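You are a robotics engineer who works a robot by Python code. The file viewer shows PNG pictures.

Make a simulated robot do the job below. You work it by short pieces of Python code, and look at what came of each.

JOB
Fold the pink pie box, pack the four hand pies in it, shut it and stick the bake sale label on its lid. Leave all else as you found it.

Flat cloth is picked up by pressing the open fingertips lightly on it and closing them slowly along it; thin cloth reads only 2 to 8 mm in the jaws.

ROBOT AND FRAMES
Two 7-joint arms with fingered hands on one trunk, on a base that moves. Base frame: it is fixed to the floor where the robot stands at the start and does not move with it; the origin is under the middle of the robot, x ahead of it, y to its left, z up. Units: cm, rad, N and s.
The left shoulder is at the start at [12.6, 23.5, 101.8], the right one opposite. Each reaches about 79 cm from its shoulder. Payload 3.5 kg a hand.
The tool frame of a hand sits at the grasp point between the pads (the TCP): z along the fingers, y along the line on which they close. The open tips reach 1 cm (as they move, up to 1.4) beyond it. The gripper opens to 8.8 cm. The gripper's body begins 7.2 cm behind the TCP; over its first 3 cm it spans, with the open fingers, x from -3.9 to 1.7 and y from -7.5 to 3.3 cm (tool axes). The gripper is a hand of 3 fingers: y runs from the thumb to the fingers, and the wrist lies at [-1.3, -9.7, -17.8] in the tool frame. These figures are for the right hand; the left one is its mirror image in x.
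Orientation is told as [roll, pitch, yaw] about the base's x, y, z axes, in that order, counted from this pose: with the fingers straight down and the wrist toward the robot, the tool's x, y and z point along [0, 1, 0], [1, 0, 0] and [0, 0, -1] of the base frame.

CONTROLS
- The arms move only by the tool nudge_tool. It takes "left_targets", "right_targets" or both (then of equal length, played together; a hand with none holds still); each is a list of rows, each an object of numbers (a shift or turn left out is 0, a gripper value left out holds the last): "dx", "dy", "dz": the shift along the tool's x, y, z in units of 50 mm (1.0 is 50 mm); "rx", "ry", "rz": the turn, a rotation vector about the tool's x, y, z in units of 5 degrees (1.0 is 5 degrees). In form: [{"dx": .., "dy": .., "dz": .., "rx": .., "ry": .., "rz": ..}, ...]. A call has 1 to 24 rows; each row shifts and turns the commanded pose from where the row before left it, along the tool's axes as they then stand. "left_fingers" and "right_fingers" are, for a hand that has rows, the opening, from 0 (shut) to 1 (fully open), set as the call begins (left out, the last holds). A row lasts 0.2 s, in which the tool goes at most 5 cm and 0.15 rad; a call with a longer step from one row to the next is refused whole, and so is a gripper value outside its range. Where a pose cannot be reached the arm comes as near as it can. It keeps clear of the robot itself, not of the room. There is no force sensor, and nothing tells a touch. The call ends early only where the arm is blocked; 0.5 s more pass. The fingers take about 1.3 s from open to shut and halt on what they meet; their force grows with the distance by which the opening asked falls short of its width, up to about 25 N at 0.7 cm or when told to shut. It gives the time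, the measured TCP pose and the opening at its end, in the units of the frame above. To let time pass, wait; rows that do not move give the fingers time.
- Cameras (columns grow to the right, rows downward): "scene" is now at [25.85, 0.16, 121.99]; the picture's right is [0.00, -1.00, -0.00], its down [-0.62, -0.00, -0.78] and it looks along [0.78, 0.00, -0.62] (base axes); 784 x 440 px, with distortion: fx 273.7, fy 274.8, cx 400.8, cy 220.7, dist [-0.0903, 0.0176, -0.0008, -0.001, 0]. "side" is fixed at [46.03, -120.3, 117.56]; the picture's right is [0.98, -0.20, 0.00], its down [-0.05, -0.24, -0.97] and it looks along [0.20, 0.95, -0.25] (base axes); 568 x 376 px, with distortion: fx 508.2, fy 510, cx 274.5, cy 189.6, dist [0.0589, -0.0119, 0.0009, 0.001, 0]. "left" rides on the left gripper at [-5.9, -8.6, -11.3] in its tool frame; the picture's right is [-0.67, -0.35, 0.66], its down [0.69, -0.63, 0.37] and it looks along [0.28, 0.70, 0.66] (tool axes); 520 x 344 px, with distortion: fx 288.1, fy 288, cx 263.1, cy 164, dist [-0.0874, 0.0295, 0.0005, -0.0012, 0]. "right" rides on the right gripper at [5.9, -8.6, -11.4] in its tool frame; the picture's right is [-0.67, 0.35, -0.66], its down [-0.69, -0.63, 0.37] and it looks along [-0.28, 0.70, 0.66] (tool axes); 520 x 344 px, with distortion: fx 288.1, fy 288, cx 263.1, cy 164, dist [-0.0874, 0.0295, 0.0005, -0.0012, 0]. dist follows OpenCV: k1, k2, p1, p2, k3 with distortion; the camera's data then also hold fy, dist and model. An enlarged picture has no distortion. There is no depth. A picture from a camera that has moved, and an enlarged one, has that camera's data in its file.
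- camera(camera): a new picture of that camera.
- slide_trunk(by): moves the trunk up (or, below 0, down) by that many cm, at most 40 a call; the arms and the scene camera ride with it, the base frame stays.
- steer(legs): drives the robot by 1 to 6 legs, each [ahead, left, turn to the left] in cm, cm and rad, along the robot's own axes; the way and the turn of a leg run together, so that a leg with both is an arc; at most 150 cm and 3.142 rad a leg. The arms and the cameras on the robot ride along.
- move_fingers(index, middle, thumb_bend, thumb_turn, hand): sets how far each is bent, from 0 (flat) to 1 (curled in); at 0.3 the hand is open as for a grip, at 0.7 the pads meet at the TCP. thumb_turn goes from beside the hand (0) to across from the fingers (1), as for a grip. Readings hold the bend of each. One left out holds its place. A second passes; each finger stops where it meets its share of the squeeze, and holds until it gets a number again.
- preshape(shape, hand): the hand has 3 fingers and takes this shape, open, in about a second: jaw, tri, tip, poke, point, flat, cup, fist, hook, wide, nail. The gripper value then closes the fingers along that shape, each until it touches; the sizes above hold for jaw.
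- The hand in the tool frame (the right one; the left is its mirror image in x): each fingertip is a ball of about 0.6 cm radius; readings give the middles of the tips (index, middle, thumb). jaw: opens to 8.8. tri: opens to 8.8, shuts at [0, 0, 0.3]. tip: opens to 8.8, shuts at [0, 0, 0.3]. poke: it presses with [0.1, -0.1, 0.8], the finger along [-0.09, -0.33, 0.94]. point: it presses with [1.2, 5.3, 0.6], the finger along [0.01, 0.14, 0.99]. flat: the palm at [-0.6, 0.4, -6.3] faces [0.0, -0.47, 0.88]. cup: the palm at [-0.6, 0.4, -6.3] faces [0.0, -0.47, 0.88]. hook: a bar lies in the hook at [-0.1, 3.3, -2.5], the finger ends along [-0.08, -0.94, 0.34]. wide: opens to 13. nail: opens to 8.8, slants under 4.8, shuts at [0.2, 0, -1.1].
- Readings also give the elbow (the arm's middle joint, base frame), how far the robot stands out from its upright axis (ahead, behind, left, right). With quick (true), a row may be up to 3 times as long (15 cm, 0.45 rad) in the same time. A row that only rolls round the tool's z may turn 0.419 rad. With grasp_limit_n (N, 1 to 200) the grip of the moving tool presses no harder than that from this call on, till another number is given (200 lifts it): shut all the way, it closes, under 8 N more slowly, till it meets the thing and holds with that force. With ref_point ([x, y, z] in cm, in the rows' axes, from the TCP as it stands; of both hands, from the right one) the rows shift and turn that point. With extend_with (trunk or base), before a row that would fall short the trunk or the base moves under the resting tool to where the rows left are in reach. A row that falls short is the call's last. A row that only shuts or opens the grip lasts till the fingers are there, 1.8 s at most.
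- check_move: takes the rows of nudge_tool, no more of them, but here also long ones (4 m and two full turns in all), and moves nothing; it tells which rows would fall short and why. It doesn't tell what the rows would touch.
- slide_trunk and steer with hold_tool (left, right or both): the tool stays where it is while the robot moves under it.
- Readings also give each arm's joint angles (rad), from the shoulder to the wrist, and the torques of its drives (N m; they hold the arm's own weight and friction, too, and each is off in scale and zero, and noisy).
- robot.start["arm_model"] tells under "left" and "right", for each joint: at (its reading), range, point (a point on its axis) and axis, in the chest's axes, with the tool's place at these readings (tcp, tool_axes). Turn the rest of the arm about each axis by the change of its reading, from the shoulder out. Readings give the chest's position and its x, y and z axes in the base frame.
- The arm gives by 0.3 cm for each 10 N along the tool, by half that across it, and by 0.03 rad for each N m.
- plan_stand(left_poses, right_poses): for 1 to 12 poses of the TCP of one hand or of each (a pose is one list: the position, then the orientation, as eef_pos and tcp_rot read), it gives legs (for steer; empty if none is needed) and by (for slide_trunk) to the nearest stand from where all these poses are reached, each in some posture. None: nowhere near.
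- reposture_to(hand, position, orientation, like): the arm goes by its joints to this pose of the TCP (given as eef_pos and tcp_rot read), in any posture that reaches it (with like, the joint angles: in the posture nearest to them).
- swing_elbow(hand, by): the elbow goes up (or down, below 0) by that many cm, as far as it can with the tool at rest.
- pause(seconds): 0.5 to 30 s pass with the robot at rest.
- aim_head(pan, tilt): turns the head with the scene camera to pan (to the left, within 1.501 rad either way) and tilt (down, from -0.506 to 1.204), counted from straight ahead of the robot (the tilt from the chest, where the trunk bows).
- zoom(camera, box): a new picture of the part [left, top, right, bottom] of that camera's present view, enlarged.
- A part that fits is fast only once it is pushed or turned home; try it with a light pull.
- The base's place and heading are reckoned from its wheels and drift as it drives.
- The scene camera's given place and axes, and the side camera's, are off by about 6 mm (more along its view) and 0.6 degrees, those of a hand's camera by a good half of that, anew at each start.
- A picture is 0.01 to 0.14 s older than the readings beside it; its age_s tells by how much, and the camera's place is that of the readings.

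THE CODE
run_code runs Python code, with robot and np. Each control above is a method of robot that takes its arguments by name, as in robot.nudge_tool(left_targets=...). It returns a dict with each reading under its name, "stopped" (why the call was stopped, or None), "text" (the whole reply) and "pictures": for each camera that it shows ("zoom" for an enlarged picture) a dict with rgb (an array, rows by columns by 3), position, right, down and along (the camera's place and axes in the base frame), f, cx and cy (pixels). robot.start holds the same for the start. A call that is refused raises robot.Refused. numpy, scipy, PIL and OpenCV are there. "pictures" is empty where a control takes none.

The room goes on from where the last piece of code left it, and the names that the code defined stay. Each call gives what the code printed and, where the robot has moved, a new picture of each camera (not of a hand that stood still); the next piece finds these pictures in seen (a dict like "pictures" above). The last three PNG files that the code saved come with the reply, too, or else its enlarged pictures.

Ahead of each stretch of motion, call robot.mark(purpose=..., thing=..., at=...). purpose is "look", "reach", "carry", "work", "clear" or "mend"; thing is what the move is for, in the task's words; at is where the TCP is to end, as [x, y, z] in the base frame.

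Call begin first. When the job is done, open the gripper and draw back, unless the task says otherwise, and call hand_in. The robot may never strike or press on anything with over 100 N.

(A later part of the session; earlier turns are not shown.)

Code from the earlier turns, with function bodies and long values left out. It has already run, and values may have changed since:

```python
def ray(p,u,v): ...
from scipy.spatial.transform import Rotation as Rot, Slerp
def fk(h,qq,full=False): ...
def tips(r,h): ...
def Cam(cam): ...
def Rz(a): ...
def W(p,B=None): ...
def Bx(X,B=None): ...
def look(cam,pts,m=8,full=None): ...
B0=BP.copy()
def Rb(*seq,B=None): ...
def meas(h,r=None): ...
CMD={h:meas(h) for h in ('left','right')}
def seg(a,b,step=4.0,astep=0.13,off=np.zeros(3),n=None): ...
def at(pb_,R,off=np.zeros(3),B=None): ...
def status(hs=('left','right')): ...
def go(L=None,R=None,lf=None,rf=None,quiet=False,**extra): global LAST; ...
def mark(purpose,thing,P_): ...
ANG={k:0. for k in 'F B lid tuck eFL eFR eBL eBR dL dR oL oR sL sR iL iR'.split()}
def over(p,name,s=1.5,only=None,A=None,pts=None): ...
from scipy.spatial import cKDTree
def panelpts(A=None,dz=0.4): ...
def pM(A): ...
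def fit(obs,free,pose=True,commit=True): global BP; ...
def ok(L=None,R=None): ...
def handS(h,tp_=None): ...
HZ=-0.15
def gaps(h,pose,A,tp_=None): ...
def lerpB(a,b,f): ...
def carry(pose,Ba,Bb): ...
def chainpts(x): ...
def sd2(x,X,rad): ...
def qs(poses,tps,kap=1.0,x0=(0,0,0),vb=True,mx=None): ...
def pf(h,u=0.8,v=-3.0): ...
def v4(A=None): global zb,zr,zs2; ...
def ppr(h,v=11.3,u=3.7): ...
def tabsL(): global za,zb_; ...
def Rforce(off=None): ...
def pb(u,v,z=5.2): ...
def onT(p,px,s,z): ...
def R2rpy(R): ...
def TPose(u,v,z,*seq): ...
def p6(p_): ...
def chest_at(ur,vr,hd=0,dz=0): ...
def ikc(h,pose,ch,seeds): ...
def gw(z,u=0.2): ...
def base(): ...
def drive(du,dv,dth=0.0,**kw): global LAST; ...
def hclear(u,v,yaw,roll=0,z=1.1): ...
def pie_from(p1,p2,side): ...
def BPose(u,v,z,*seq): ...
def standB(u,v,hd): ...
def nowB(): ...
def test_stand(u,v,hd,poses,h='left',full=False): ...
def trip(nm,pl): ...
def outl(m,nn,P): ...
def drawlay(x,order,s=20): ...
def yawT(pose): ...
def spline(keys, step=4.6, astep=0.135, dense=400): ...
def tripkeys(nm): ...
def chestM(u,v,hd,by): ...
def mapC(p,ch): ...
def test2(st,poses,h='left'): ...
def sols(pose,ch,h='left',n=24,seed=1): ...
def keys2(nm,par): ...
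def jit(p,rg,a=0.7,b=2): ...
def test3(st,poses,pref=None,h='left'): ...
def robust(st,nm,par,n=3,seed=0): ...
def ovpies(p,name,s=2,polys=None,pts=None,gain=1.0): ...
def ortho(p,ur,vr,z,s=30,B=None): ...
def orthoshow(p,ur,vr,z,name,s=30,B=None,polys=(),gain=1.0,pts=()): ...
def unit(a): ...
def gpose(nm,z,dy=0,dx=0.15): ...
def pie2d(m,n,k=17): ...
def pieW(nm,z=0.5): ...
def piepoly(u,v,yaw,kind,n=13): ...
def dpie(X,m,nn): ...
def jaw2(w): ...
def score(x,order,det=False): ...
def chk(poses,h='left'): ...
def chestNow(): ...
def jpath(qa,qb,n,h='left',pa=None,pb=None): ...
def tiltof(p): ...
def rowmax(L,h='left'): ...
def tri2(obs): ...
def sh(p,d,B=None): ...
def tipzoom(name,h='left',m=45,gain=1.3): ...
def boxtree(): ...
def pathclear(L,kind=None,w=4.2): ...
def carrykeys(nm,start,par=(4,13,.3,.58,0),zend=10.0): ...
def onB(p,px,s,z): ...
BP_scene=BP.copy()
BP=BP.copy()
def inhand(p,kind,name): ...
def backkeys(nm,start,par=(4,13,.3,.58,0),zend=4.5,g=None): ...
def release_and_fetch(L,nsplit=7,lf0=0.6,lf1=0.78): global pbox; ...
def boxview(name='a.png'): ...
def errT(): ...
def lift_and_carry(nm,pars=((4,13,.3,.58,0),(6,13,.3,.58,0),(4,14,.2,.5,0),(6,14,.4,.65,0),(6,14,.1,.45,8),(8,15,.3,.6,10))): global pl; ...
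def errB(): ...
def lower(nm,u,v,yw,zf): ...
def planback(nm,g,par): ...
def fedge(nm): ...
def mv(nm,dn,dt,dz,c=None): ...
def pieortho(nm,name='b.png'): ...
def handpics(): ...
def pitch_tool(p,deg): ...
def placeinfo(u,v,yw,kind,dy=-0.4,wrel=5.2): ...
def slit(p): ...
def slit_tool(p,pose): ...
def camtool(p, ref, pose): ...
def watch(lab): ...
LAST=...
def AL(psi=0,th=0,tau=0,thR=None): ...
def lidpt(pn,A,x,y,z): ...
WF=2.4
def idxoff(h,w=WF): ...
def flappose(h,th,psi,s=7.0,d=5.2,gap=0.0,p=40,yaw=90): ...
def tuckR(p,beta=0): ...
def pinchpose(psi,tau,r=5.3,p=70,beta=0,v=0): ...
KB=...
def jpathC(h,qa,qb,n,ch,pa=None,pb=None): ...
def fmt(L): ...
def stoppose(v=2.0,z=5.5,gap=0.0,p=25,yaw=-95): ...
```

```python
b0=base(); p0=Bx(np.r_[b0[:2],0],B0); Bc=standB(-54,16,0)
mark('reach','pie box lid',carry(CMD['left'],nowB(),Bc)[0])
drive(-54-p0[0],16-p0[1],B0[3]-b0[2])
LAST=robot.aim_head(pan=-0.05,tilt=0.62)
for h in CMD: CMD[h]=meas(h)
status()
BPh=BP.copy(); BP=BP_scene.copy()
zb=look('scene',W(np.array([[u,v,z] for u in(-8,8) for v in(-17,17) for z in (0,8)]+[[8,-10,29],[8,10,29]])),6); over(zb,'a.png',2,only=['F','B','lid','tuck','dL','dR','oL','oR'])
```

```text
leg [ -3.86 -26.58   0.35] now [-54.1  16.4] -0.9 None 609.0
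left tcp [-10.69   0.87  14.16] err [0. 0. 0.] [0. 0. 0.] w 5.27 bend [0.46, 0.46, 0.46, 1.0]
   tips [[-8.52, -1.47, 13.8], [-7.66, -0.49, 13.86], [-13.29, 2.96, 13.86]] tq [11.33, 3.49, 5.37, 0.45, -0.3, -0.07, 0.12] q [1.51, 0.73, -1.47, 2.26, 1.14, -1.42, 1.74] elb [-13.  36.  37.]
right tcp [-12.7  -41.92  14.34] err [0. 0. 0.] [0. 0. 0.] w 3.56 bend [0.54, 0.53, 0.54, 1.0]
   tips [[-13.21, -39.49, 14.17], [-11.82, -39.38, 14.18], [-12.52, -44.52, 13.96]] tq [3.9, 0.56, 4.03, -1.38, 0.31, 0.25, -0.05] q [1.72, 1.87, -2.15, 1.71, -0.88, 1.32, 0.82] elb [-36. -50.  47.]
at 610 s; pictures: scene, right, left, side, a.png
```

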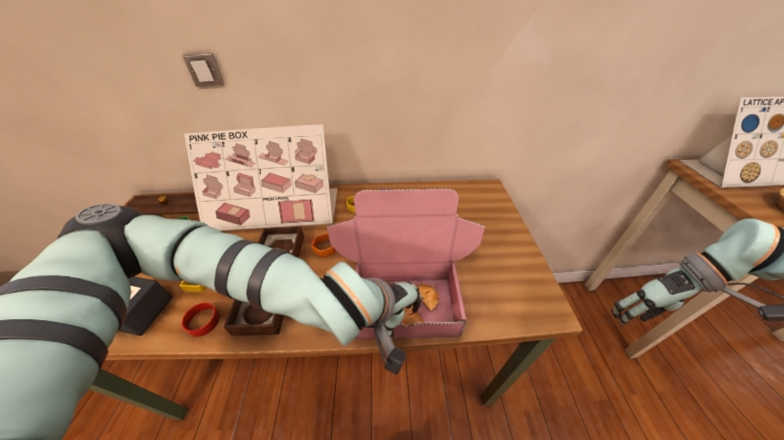

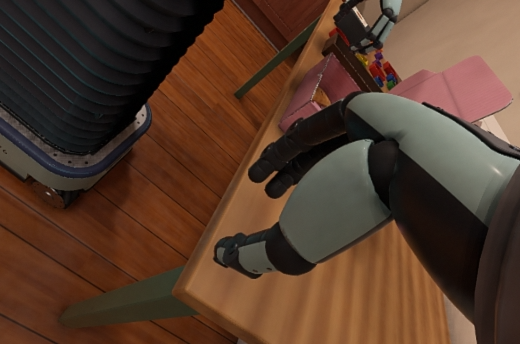

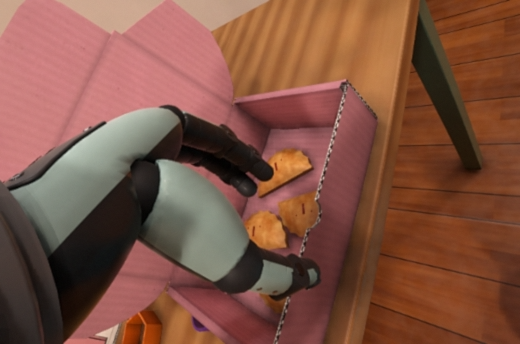

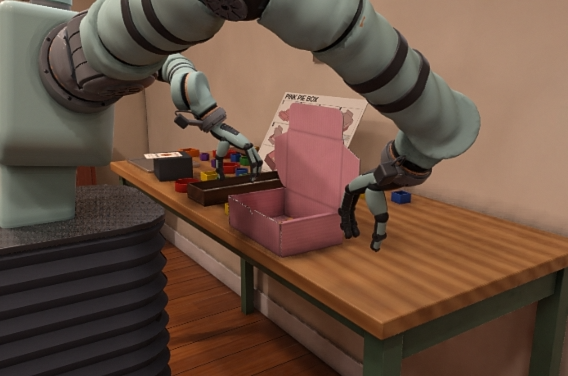

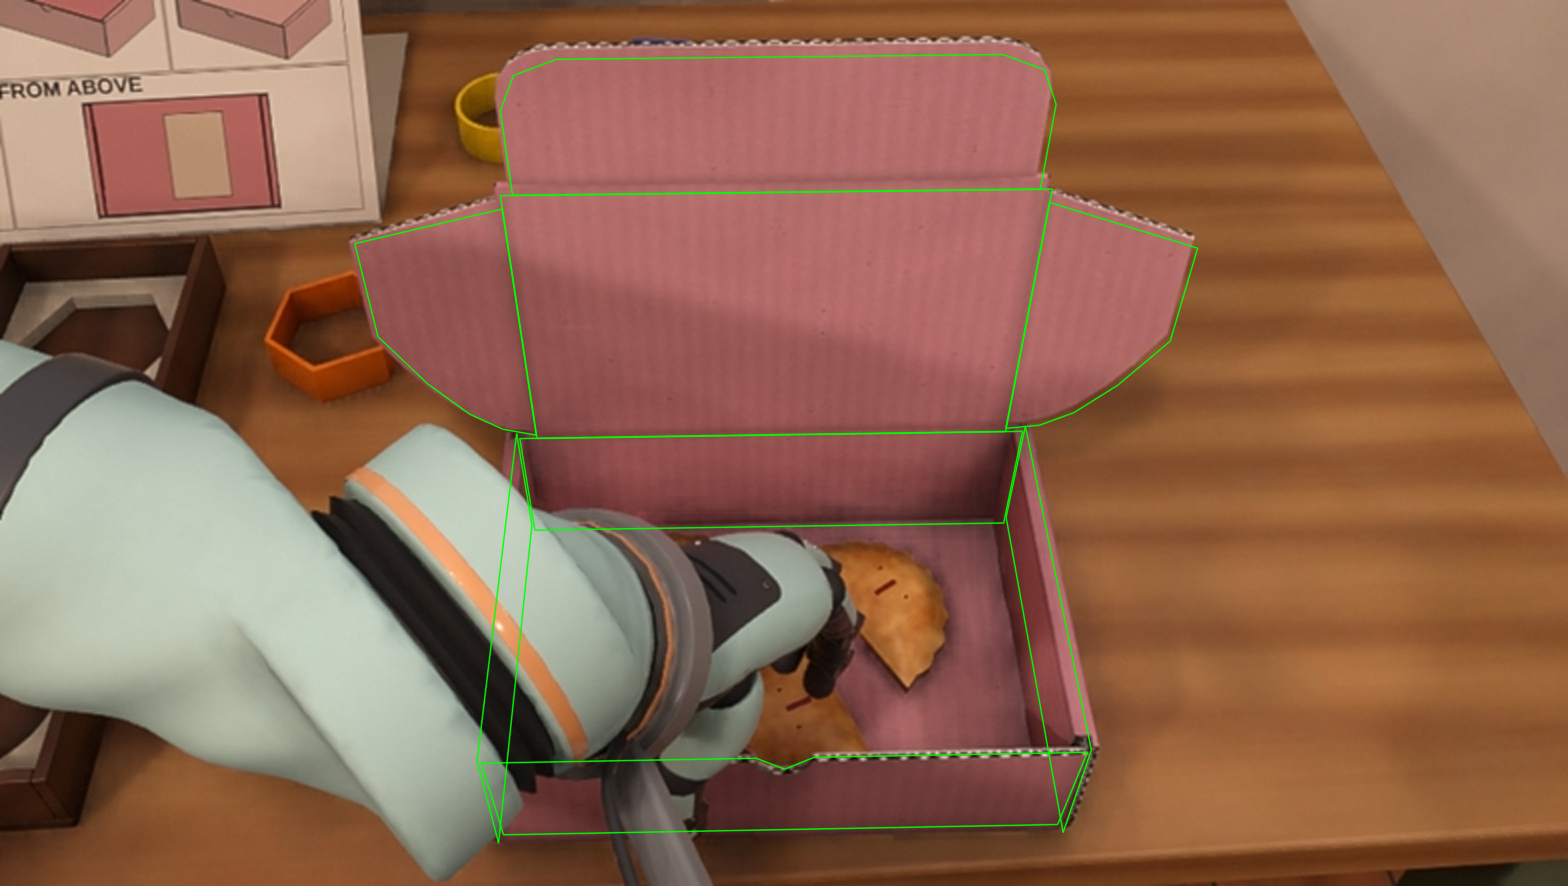

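```python
pl=Cam('left'); over(pl,'a.png',2.5,only=['F','B','lid','tuck','dL','dR','oR'])
zr_=look('right',W(np.array([[8,v,z] for v in(-17,17) for z in (7,29)]+[[-8,-12,0],[-8,12,7]])),8); over(zr_,'b.png',2.5,only=['F','lid','tuck','dL','dR','oR'])
```

```text
at 610 s; pictures: a.png, b.png
```

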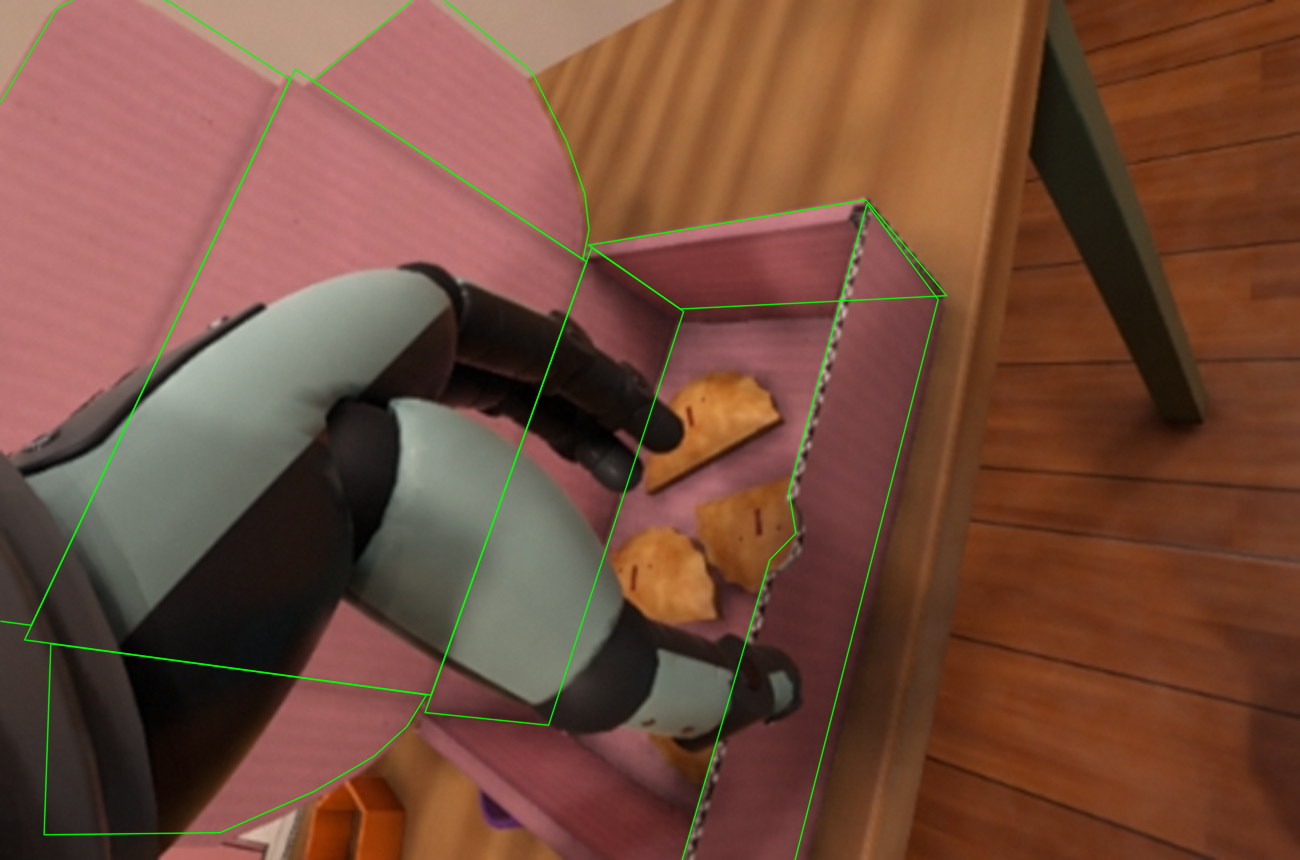

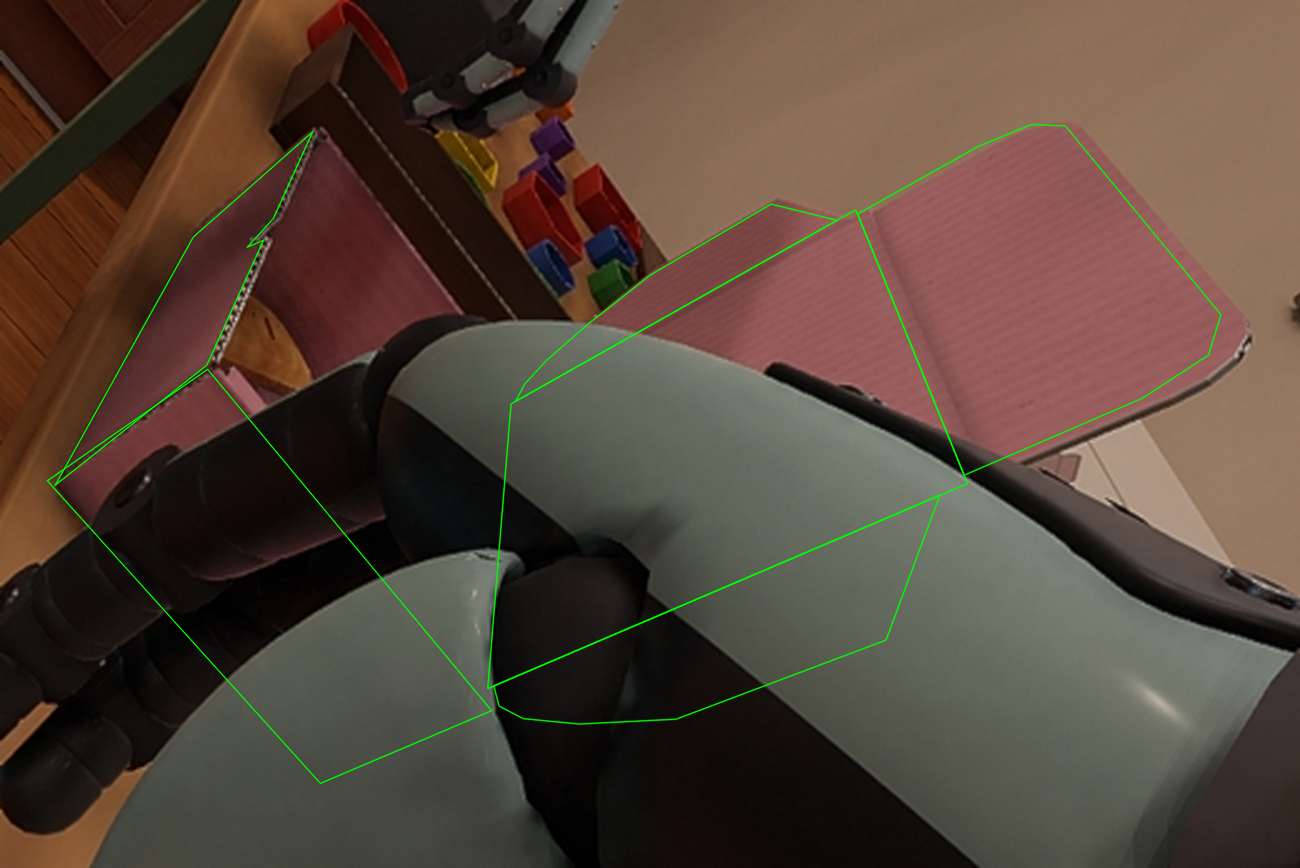

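```python
obs=[(zb,2,[('dL',(26.8,16.9,0),(350,241)),('dL',(21.3,16.9,0),(374,335)),('dR',(26.8,-16.9,0),(1193,239)),('dR',(21.3,-16.9,0),(1169,338)),('oR',(-7.8,-18.95,-0.15),(1097,748)),('oR',(-7.8,-11.9,-0.15),(1069,830)),('lid',(14.72,10.72,0),(535,436)),('lid',(14.72,-10.72,0),(1005,429))]),
(pl,2.5,[('dR',(21.3,-16.9,0),(528,77)),('oR',(-7.8,-18.95,-0.15),(863,201)),('oR',(-7.8,-11.9,-0.15),(943,297)),('dR',(28.9,-10.72,0),(306,86))]),
(zr_,2.5,[('dL',(26.8,16.9,0),(777,201)),('F',(-14.75,11.5,-0.15),(318,131)),('F',(-14.75,-11.5,-0.15),(214,366))])]
fit(obs,['lid','dL','dR'])
def onpanel(p,px,s,pn):
    M=pM(ANG)[pn]; o,d=ray(p,(px[0]+.5)/s-.5,(px[1]+.5)/s-.5); o=np.linalg.inv(M)@np.r_[Bx(o),1]; d=M[:3,:3].T@(d@Rz(BP[3])); return (o[:3]-d*o[2]/d[2]).round(2)
print(onpanel(zb,(496,186),2,'lid'),onpanel(zb,(1047,177),2,'lid'),onpanel(zb,(780,46),2,'lid'),onpanel(pl,(286,80),2.5,'lid'),onpanel(zr_,(872,211),2.5,'lid'),onpanel(zr_,(1160,218),2.5,'lid'))
X,e=tri2([(zb,(496,186),2),(zr_,(872,211),2.5)]); print(Bx(X).round(2),e)
X,e=tri2([(zb,(1047,177),2),(pl,(286,80),2.5)]); print(Bx(X).round(2),e)
```

```text
pose in T [-6.32 12.33 -0.  ] rot -2.2 {'lid': -1.6, 'dL': 0.7, 'dR': 5.9} res [0.12 0.11 0.07 0.12 0.2  0.23 0.06 0.09 0.13 0.1  0.17 0.04 0.24 0.22 0.24]
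[29.54 10.87  0.  ] [ 29.69 -10.69   0.  ] [36.   -0.11  0.  ] [ 29.62 -10.46   0.  ] [30.01 11.14  0.  ] [36.55 -0.05  0.  ]
[ 7.84 10.77 22.16] [0.13, 0.13]
[  8.26 -10.64  21.81] [0.1, 0.1]
at 610 s; pictures: none, as the robot has not moved
```

```python
def tipsw(h,w): return jaw2(w)*([-1,1,1] if h=='left' else [1,1,1])
def pclear(h,L,A=None,w=WF,start=None,thr=2.5):
    PP,PN=panelpts(A); tree=cKDTree(W(PP)); S,rad,nm=handS(h,tipsw(h,w)); cur=CMD[h] if start is None else start; out=[]
    for k,p in enumerate(L):
        best=(99,'')
        for q_ in seg(cur,p,n=4):
            d,j=tree.query(q_[0]+S@q_[1].T); d=d-rad; i=d.argmin()
            if d[i]<best[0]: best=(round(float(d[i]),1),nm[i]+'/'+PN[j[i]])
        if best[0]<thr: out.append((k,)+best)
        cur=p
    return out
psi0=ANG['lid']; th0={'left':ANG['dL'],'right':ANG['dR']}
def approach(h):
    via=[BPose(-4,17,14,'y',-20,'z',-75)] if h=='left' else []
    return spline([CMD[h]]+via+[flappose(h,0,psi0,d=9.8,gap=-2.5),flappose(h,0,psi0,d=8.6,gap=1.3),flappose(h,0,psi0,d=5.4,gap=1.0)],step=4.2)
LL,RR_=approach('left'),approach('right')
print(len(LL),len(RR_),pclear('left',LL),pclear('right',RR_))
kb=lambda h:[flappose(h,45,5),flappose(h,95,10,d=4.8),flappose(h,97,46,d=4.5)]
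print(chk(LL+kb('left')),chk(RR_+kb('right'),'right'))
def stretch(L,n,start):
    ks=[start]+L; s=np.linspace(0,len(L),n+1)[1:]; P_=np.array([k[0] for k in ks]); sl=Slerp(np.arange(len(ks)),Rot.from_matrix([k[1] for k in ks]))
    return [(np.array([np.interp(x,np.arange(len(ks)),P_[:,i]) for i in range(3)]),sl(x).as_matrix()) for x in s]
n=max(len(LL),len(RR_)); LL=stretch(LL,n,CMD['left']); RR_=stretch(RR_,n,CMD['right']); print(ok(LL,RR_),pclear('left',LL),pclear('right',RR_))
```

```text
11 9 [(9, 2.4, 'index/dL'), (10, 0.8, 'index/dL')] [(8, 1.4, 'index/dR')]
ok ok
check n=11: every row is in reach
True [(9, 2.4, 'index/dL'), (10, 0.8, 'index/dL')] [(10, 1.4, 'index/dR')]
at 610 s; pictures: scene, side
```

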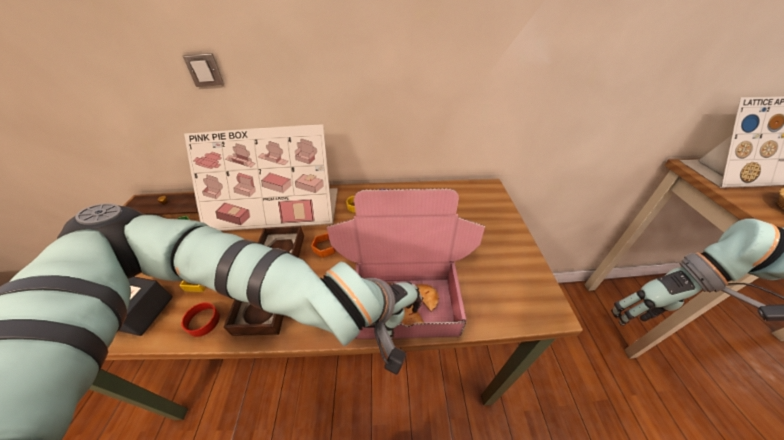

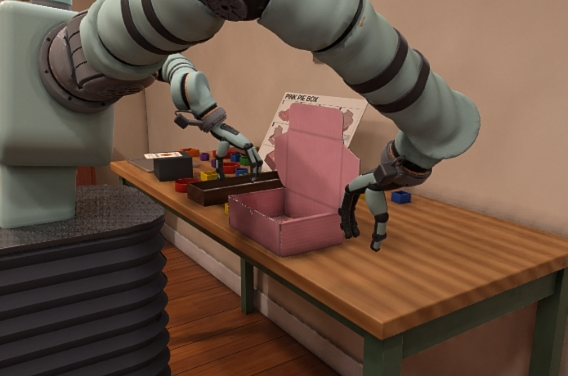

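```python
def slowend(L,start,k=2):
    return L[:-k]+stretch(L[-k:],2*k,L[-k-1])
LL2,RR2=slowend(LL,CMD['left']),slowend(RR_,CMD['right'])
mark('reach','pie box dust flaps',RR2[-1][0]); go(LL2,RR2,lf=0.28,rf=0.28,grasp_limit_n=200)
def sceneview(name='a.png',only=['F','lid','tuck','dL','dR','oL','oR'],s=2,ov=True):
    z=look('scene',W(np.array([[u,v,z] for u in(-8,8) for v in(-19,19) for z in (0,8)]+[[8,-10,29],[8,10,29],[-10,0,22]])),4)
    over(z,name,s,only=only if ov else []); return z
zb=sceneview()
```

```text
t 614.6
left tcp [10.21 17.71 13.05] err [0.03 0.03 0.08] [ 0.  -0.1  0.1] w 2.4 bend [0.59, 0.59, 0.59, 1.0]
   tips [[9.73, 16.05, 13.95], [11.05, 16.1, 14.07], [10.22, 19.05, 11.68]] tq [14.57, 6.71, 3.07, 3.53, 0.55, 0.26, 0.14] q [1.0, 0.54, -0.36, 0.74, 2.64, -1.81, -1.03] elb [-18.  37.  24.]
right tcp [ 10.09 -17.68  13.16] err [-0.08 -0.    0.19] [0. 0. 0.] w 2.4 bend [0.59, 0.58, 0.59, 1.0]
   tips [[9.55, -16.1, 14.05], [10.96, -16.02, 13.98], [10.19, -18.97, 11.84]] tq [10.39, 6.17, 3.1, -1.97, 0.41, 0.4, 0.0] q [1.38, 0.87, -1.85, 0.74, -0.18, 1.68, 0.55] elb [-14. -36.  34.]
at 615 s; pictures: scene, right, left, side, a.png
```

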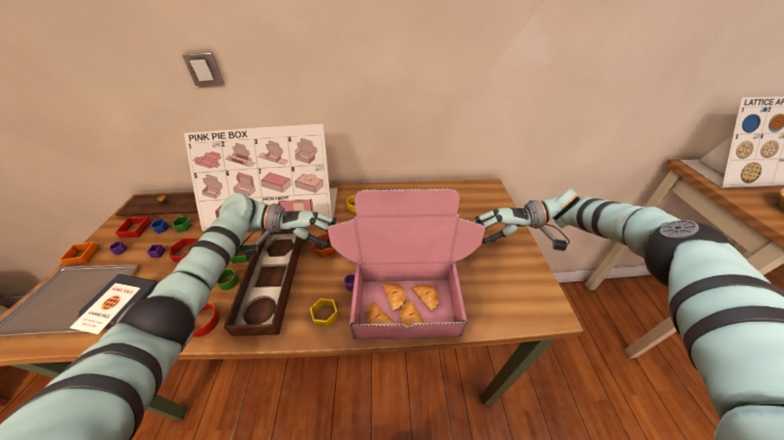

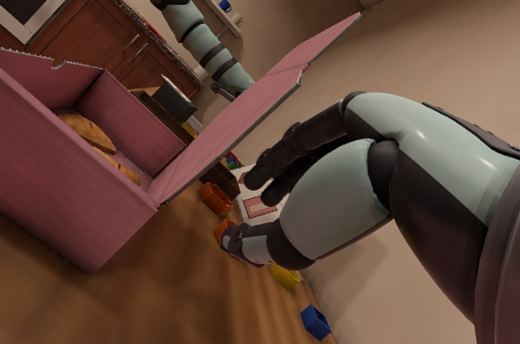

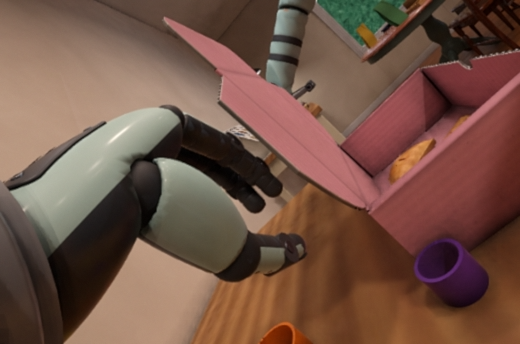

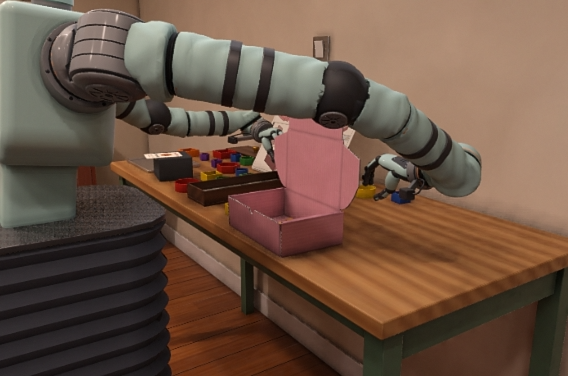

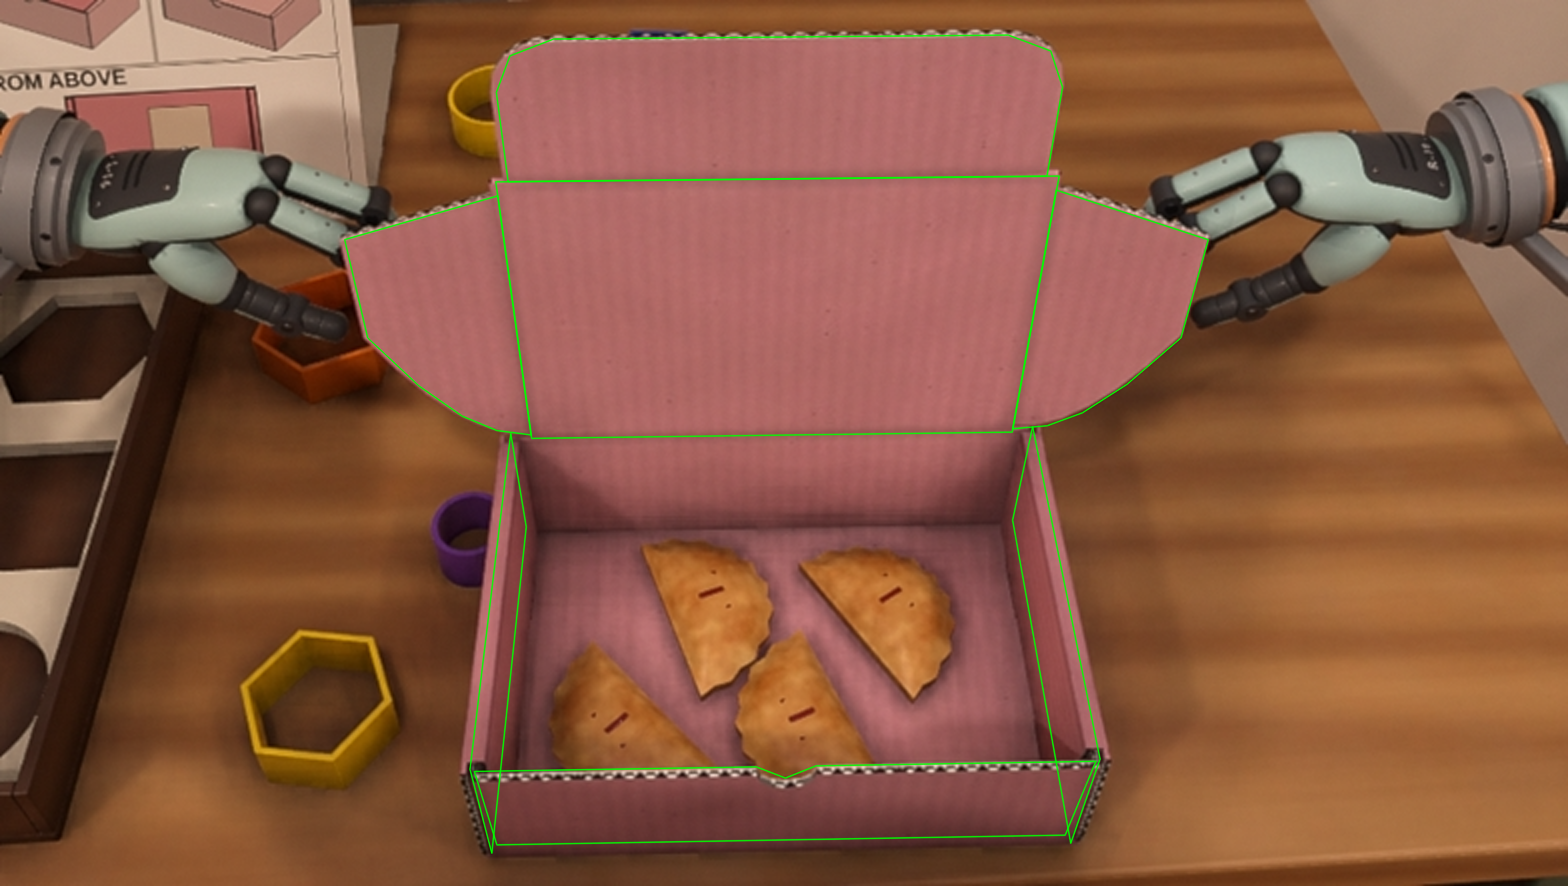

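```python
def both(f): return [f('left'),f('right')]
def foldrows(lst):
    return [[flappose(h,*a[:2],d=a[2],s=a[3] if len(a)>3 else 7.0) for a in lst] for h in ('left','right')]
L,R=foldrows([(0,psi0,5.4),(10,psi0,5.35),(20,psi0,5.3),(30,psi0,5.25)])
mark('work','pie box dust flaps',R[-1][0]); go(L,R); zb=sceneview()
```

```text
t 615.9
left tcp [ 6.49 17.25 13.21] err [0.04 0.06 0.11] [ 0.  -0.1  0.1] w 2.4 bend [0.59, 0.59, 0.59, 1.0]
   tips [[6.01, 15.6, 14.11], [7.33, 15.64, 14.23], [6.5, 18.59, 11.84]] tq [13.52, 5.92, 3.27, 3.45, 0.6, 0.16, 0.14] q [0.82, 0.57, -0.28, 1.08, 2.54, -1.72, -0.92] elb [-21.  39.  20.]
right tcp [  6.38 -17.2   13.31] err [-0.07 -0.02  0.21] [ 0.   0.  -0.1] w 2.4 bend [0.59, 0.58, 0.59, 1.0]
   tips [[5.84, -15.62, 14.2], [7.25, -15.54, 14.13], [6.48, -18.49, 11.99]] tq [9.75, 5.29, 3.85, -1.55, 0.36, 0.48, -0.08] q [1.39, 1.04, -1.84, 1.09, -0.11, 1.46, 0.57] elb [-17. -39.  36.]
at 616 s; pictures: scene, right, left, side, a.png
```

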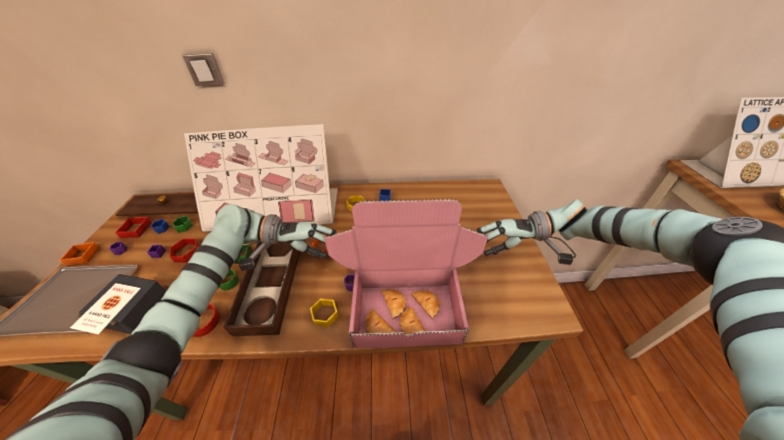

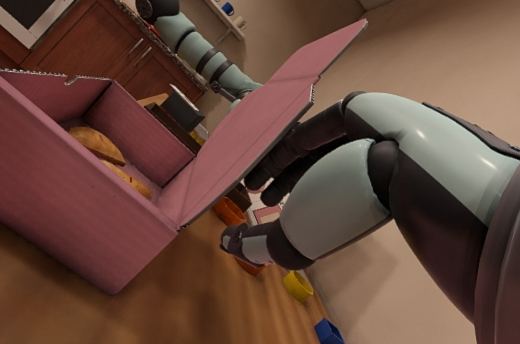

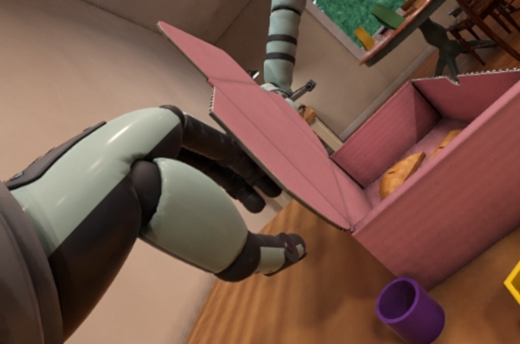

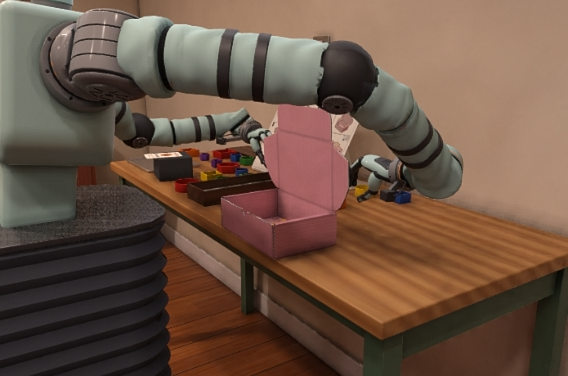

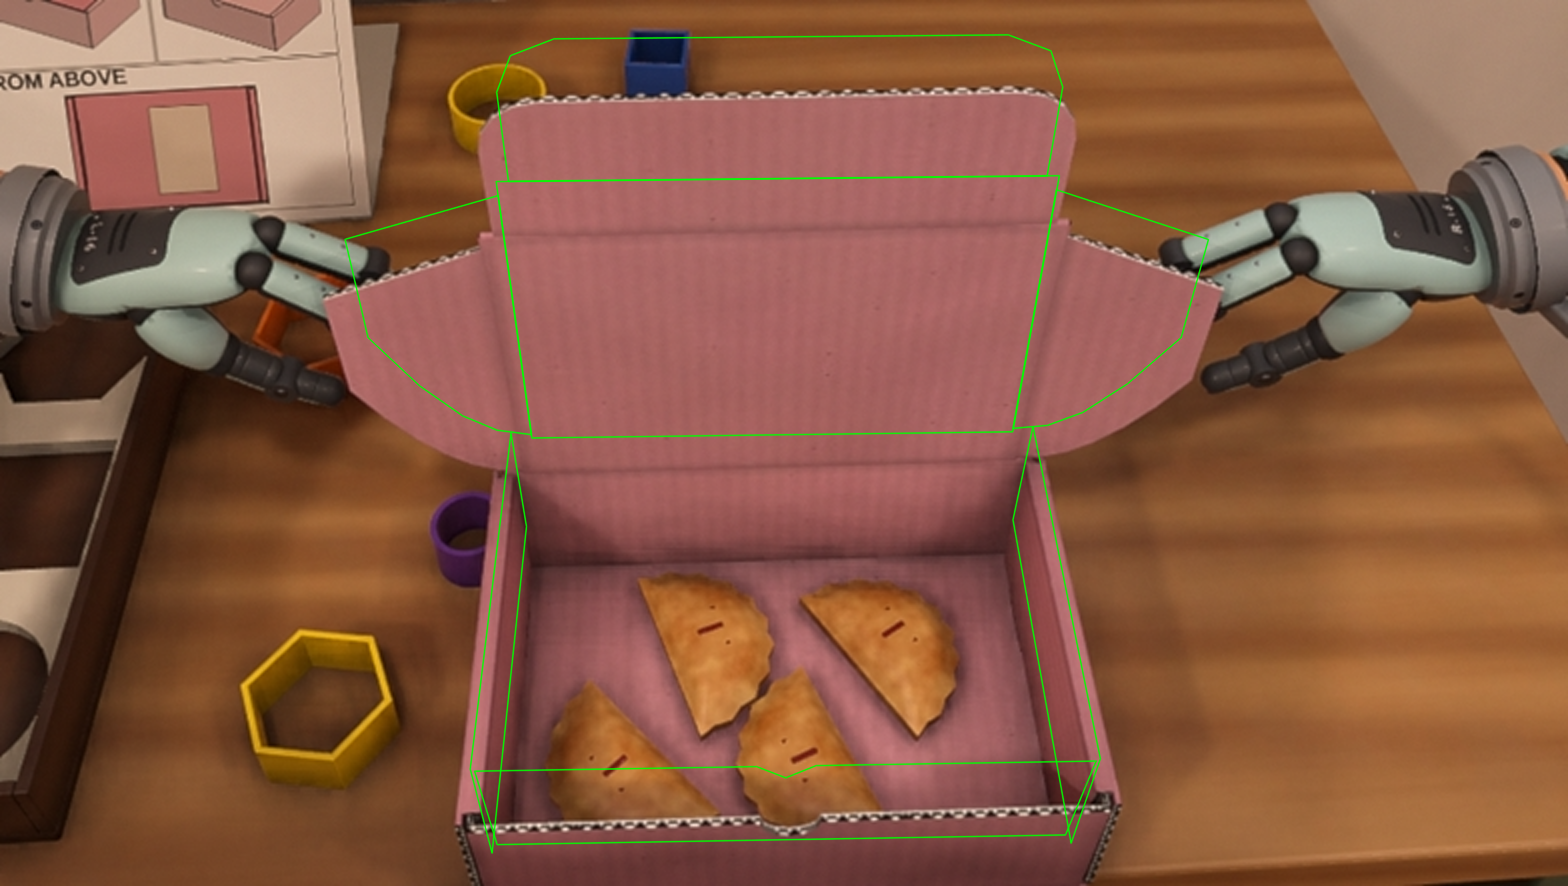

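```python
pl=Cam('left'); pr=Cam('right')
obs=[(zb,2,[('dL',(26.8,16.9,0),(325,299)),('dL',(21.3,16.9,0),(347,391)),('dR',(26.8,-16.9,0),(1220,289)),('dR',(21.3,-16.9,0),(1192,383)),('oR',(-7.8,-18.95,-0.15),(1118,797)),('oL',(-7.8,18.95,-0.15),(459,820)),('lid',(14.72,10.72,0),(523,473)),('lid',(14.72,-10.72,0),(1020,461)),('lid',(29.6,10.8,0),(481,237)),('lid',(29.6,-10.75,0),(1069,224))]),
(pl,1,[('dL',(26.8,16.9,0),(211,113)),('oL',(7.8,11.9,-0.15),(397,276)),('oL',(7.8,18.95,-0.15),(352,232))]),
(pr,1,[('dR',(26.8,-16.9,0),(313,104)),('oR',(7.8,-11.9,-0.15),(114,294)),('oR',(7.8,-18.95,-0.15),(179,229))])]
fit(obs,['lid','dL','dR']); over(pl,'a.png',2,only=['lid','tuck','dL','oL','F']); over(pr,'b.png',2,only=['lid','tuck','dR','oR','F']); status()
```

```text
pose in T [-8.11 12.38 -0.  ] rot -1.5 {'lid': 2.2, 'dL': 3.4, 'dR': 8.0} res [0.14 0.32 0.08 0.14 0.17 0.13 0.12 0.17 0.1  0.05 0.16 1.55 0.19 0.29 0.2  0.44]
left tcp [ 8.5  17.16 13.21] err [0.04 0.06 0.11] [ 0.  -0.1  0.1] w 2.4 bend [0.59, 0.59, 0.59, 1.0]
   tips [[8.0, 15.51, 14.11], [9.32, 15.54, 14.23], [8.53, 18.5, 11.84]] tq [13.52, 5.92, 3.27, 3.45, 0.6, 0.16, 0.14] q [0.82, 0.57, -0.28, 1.08, 2.54, -1.72, -0.92] elb [-19.  39.  20.]
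right tcp [  7.95 -17.29  13.31] err [-0.07 -0.02  0.21] [ 0.1  0.  -0.1] w 2.4 bend [0.59, 0.58, 0.59, 1.0]
   tips [[7.43, -15.7, 14.2], [8.85, -15.64, 14.13], [8.03, -18.58, 11.99]] tq [9.75, 5.29, 3.85, -1.55, 0.36, 0.48, -0.08] q [1.39, 1.04, -1.84, 1.09, -0.11, 1.46, 0.57] elb [-15. -39.  36.]
at 616 s; pictures: a.png, b.png
```

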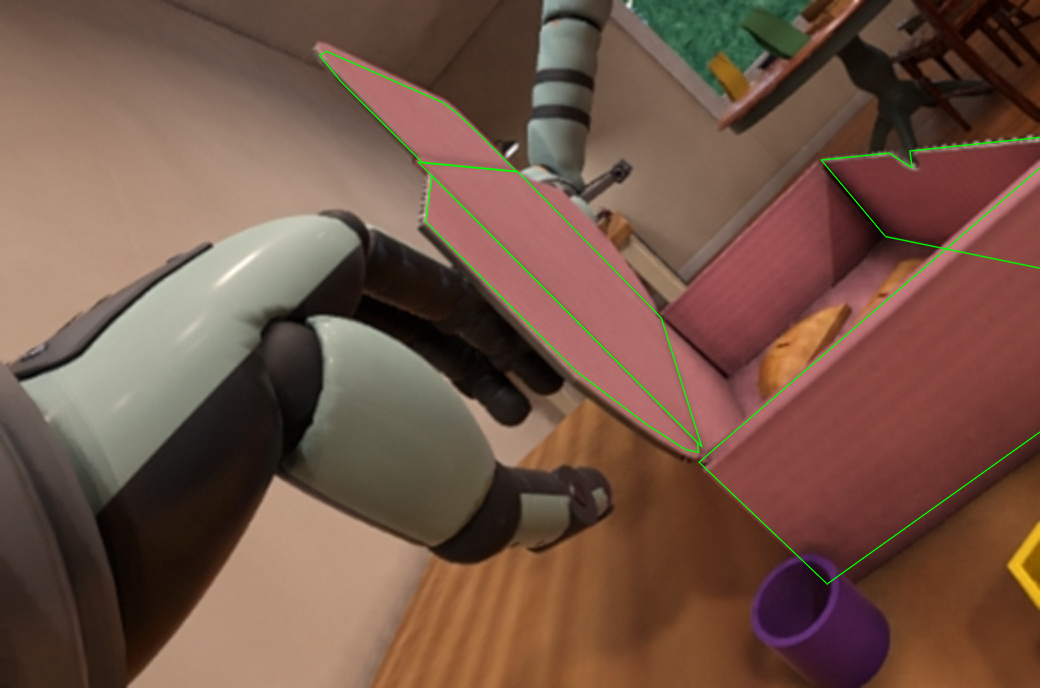

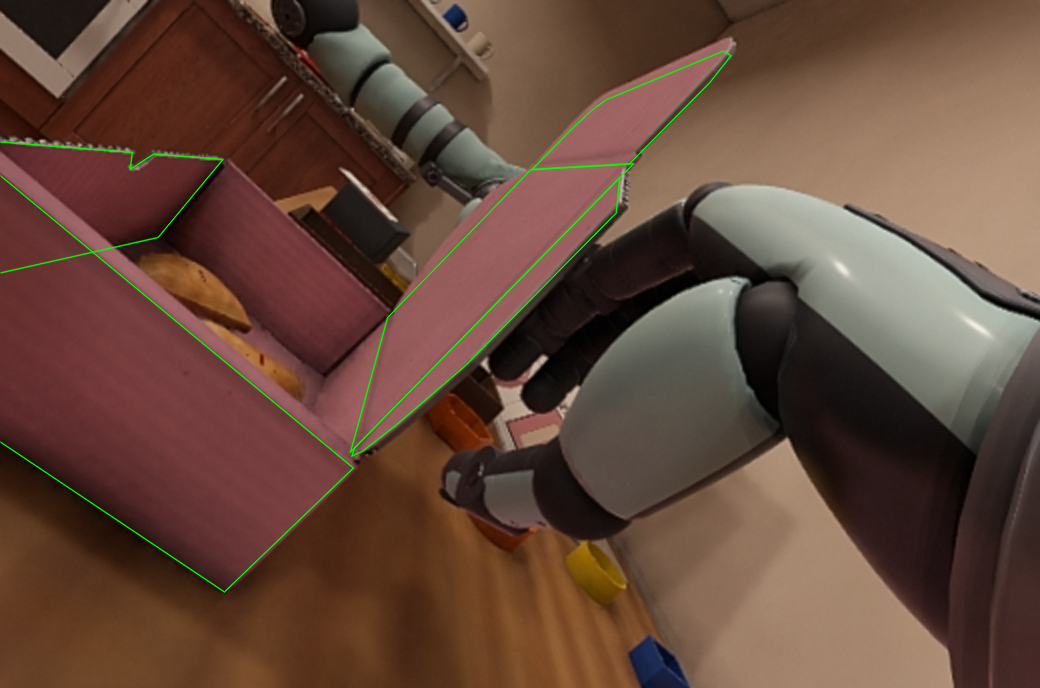

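```python
fit([obs[0],(pl,1,obs[1][2][:1]+obs[1][2][2:]),obs[2]],['lid','dL','dR'])
def midoff(h,w=WF): return tipsw(h,w)[:2].mean(0)
def wallpose(h,u,z,v=11.5,p=15):
    g=1 if h=='left' else -1; return at([u,g*v,z],Rb('y',-p,'z',-g*90),midoff(h))
c=CMD['left']
L=spline([c,sh(c,[0.6,2.0,0],BP),sh(c,[-0.3,4.3,0],BP),at([4.0,18.5,13],Rb('y',-32,'z',-90),midoff('left')),wallpose('left',-0.5,10.2,12.2),wallpose('left',-1,8.9)],step=3.2)
print(len(L),chk(L+[wallpose('left',-1,7.3)]),pclear('left',L))
```

```text
pose in T [-8.15 12.44 -0.  ] rot -1.3 {'lid': 2.1, 'dL': 2.7, 'dR': 8.3} res [0.07 0.22 0.03 0.19 0.18 0.13 0.07 0.26 0.03 0.06 0.15 0.12 0.31 0.14 0.4 ]
6 ok [(0, 0.3, 'index/dL'), (1, 1.6, 'index/dL'), (2, 1.6, 'middle/dL'), (3, 1.9, 'middle/dL'), (5, 1.2, 'middle/iL')]
at 616 s; pictures: scene, side
```

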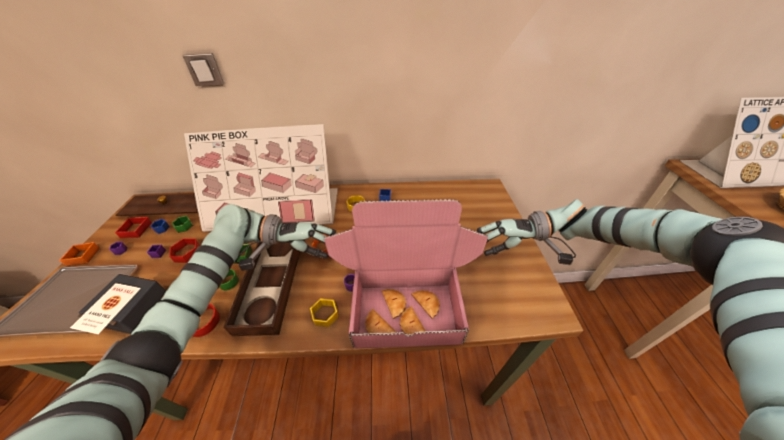

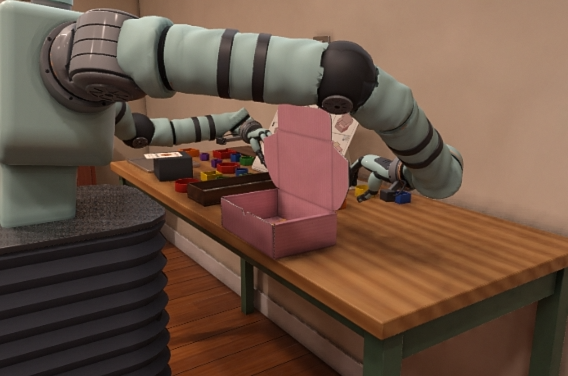

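```python
L=spline([c,sh(c,[0.7,2.0,0],BP),sh(c,[-0.2,4.6,0],BP),at([4.0,18.8,13],Rb('y',-32,'z',-90),midoff('left')),wallpose('left',-0.5,10.2,12.2),wallpose('left',-1,8.8)],step=2.6)
mark('mend','pie box',wallpose('left',-1,7.8)[0]); go(L)
zb=sceneview(); zw=look('scene',W(np.array([[-8,10,7],[8,13,7],[-2,16,12]])),6); ovpies(zw,'b.png',1.5,polys=[W(np.array([[7,11.1,7.25],[-7,11.1,7.25],[-7,11.9,7.25],[7,11.9,7.25]]))],pts=tips(LAST,'left'),gain=1.2)
pl=Cam('left'); orthoshow(pl,(-9,9),(6,18),7.25,'c.png',45,B=BP,gain=1.3,pts=tips(LAST,'left'))
```

```text
t 618.0
left tcp [-1.18 13.23  8.63] err [ 0.   -0.06 -0.  ] [-0.1 -0.2 -0.1] w 2.4 bend [0.59, 0.59, 0.59, 1.0]
   tips [[-1.67, 11.35, 8.75], [-0.35, 11.34, 8.87], [-1.17, 15.03, 7.95]] tq [10.91, 4.7, 4.41, 3.01, 0.32, 0.22, 0.13] q [0.64, 0.69, -0.48, 1.73, 2.0, -1.47, -0.52] elb [-24.  43.  19.]
right tcp [  7.77 -17.3   13.28] err [-0.22  0.06  0.18] [0.1 0.  0. ] w 2.42 bend [0.59, 0.58, 0.58, 1.0]
   tips [[7.26, -15.72, 14.17], [8.67, -15.66, 14.1], [7.85, -18.59, 11.96]] tq [9.32, 5.72, 4.08, -1.58, 0.37, 0.51, -0.01] q [1.39, 1.04, -1.84, 1.09, -0.11, 1.46, 0.57] elb [-15. -39.  36.]
at 618 s; pictures: scene, left, side, a.png, b.png, c.png
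```

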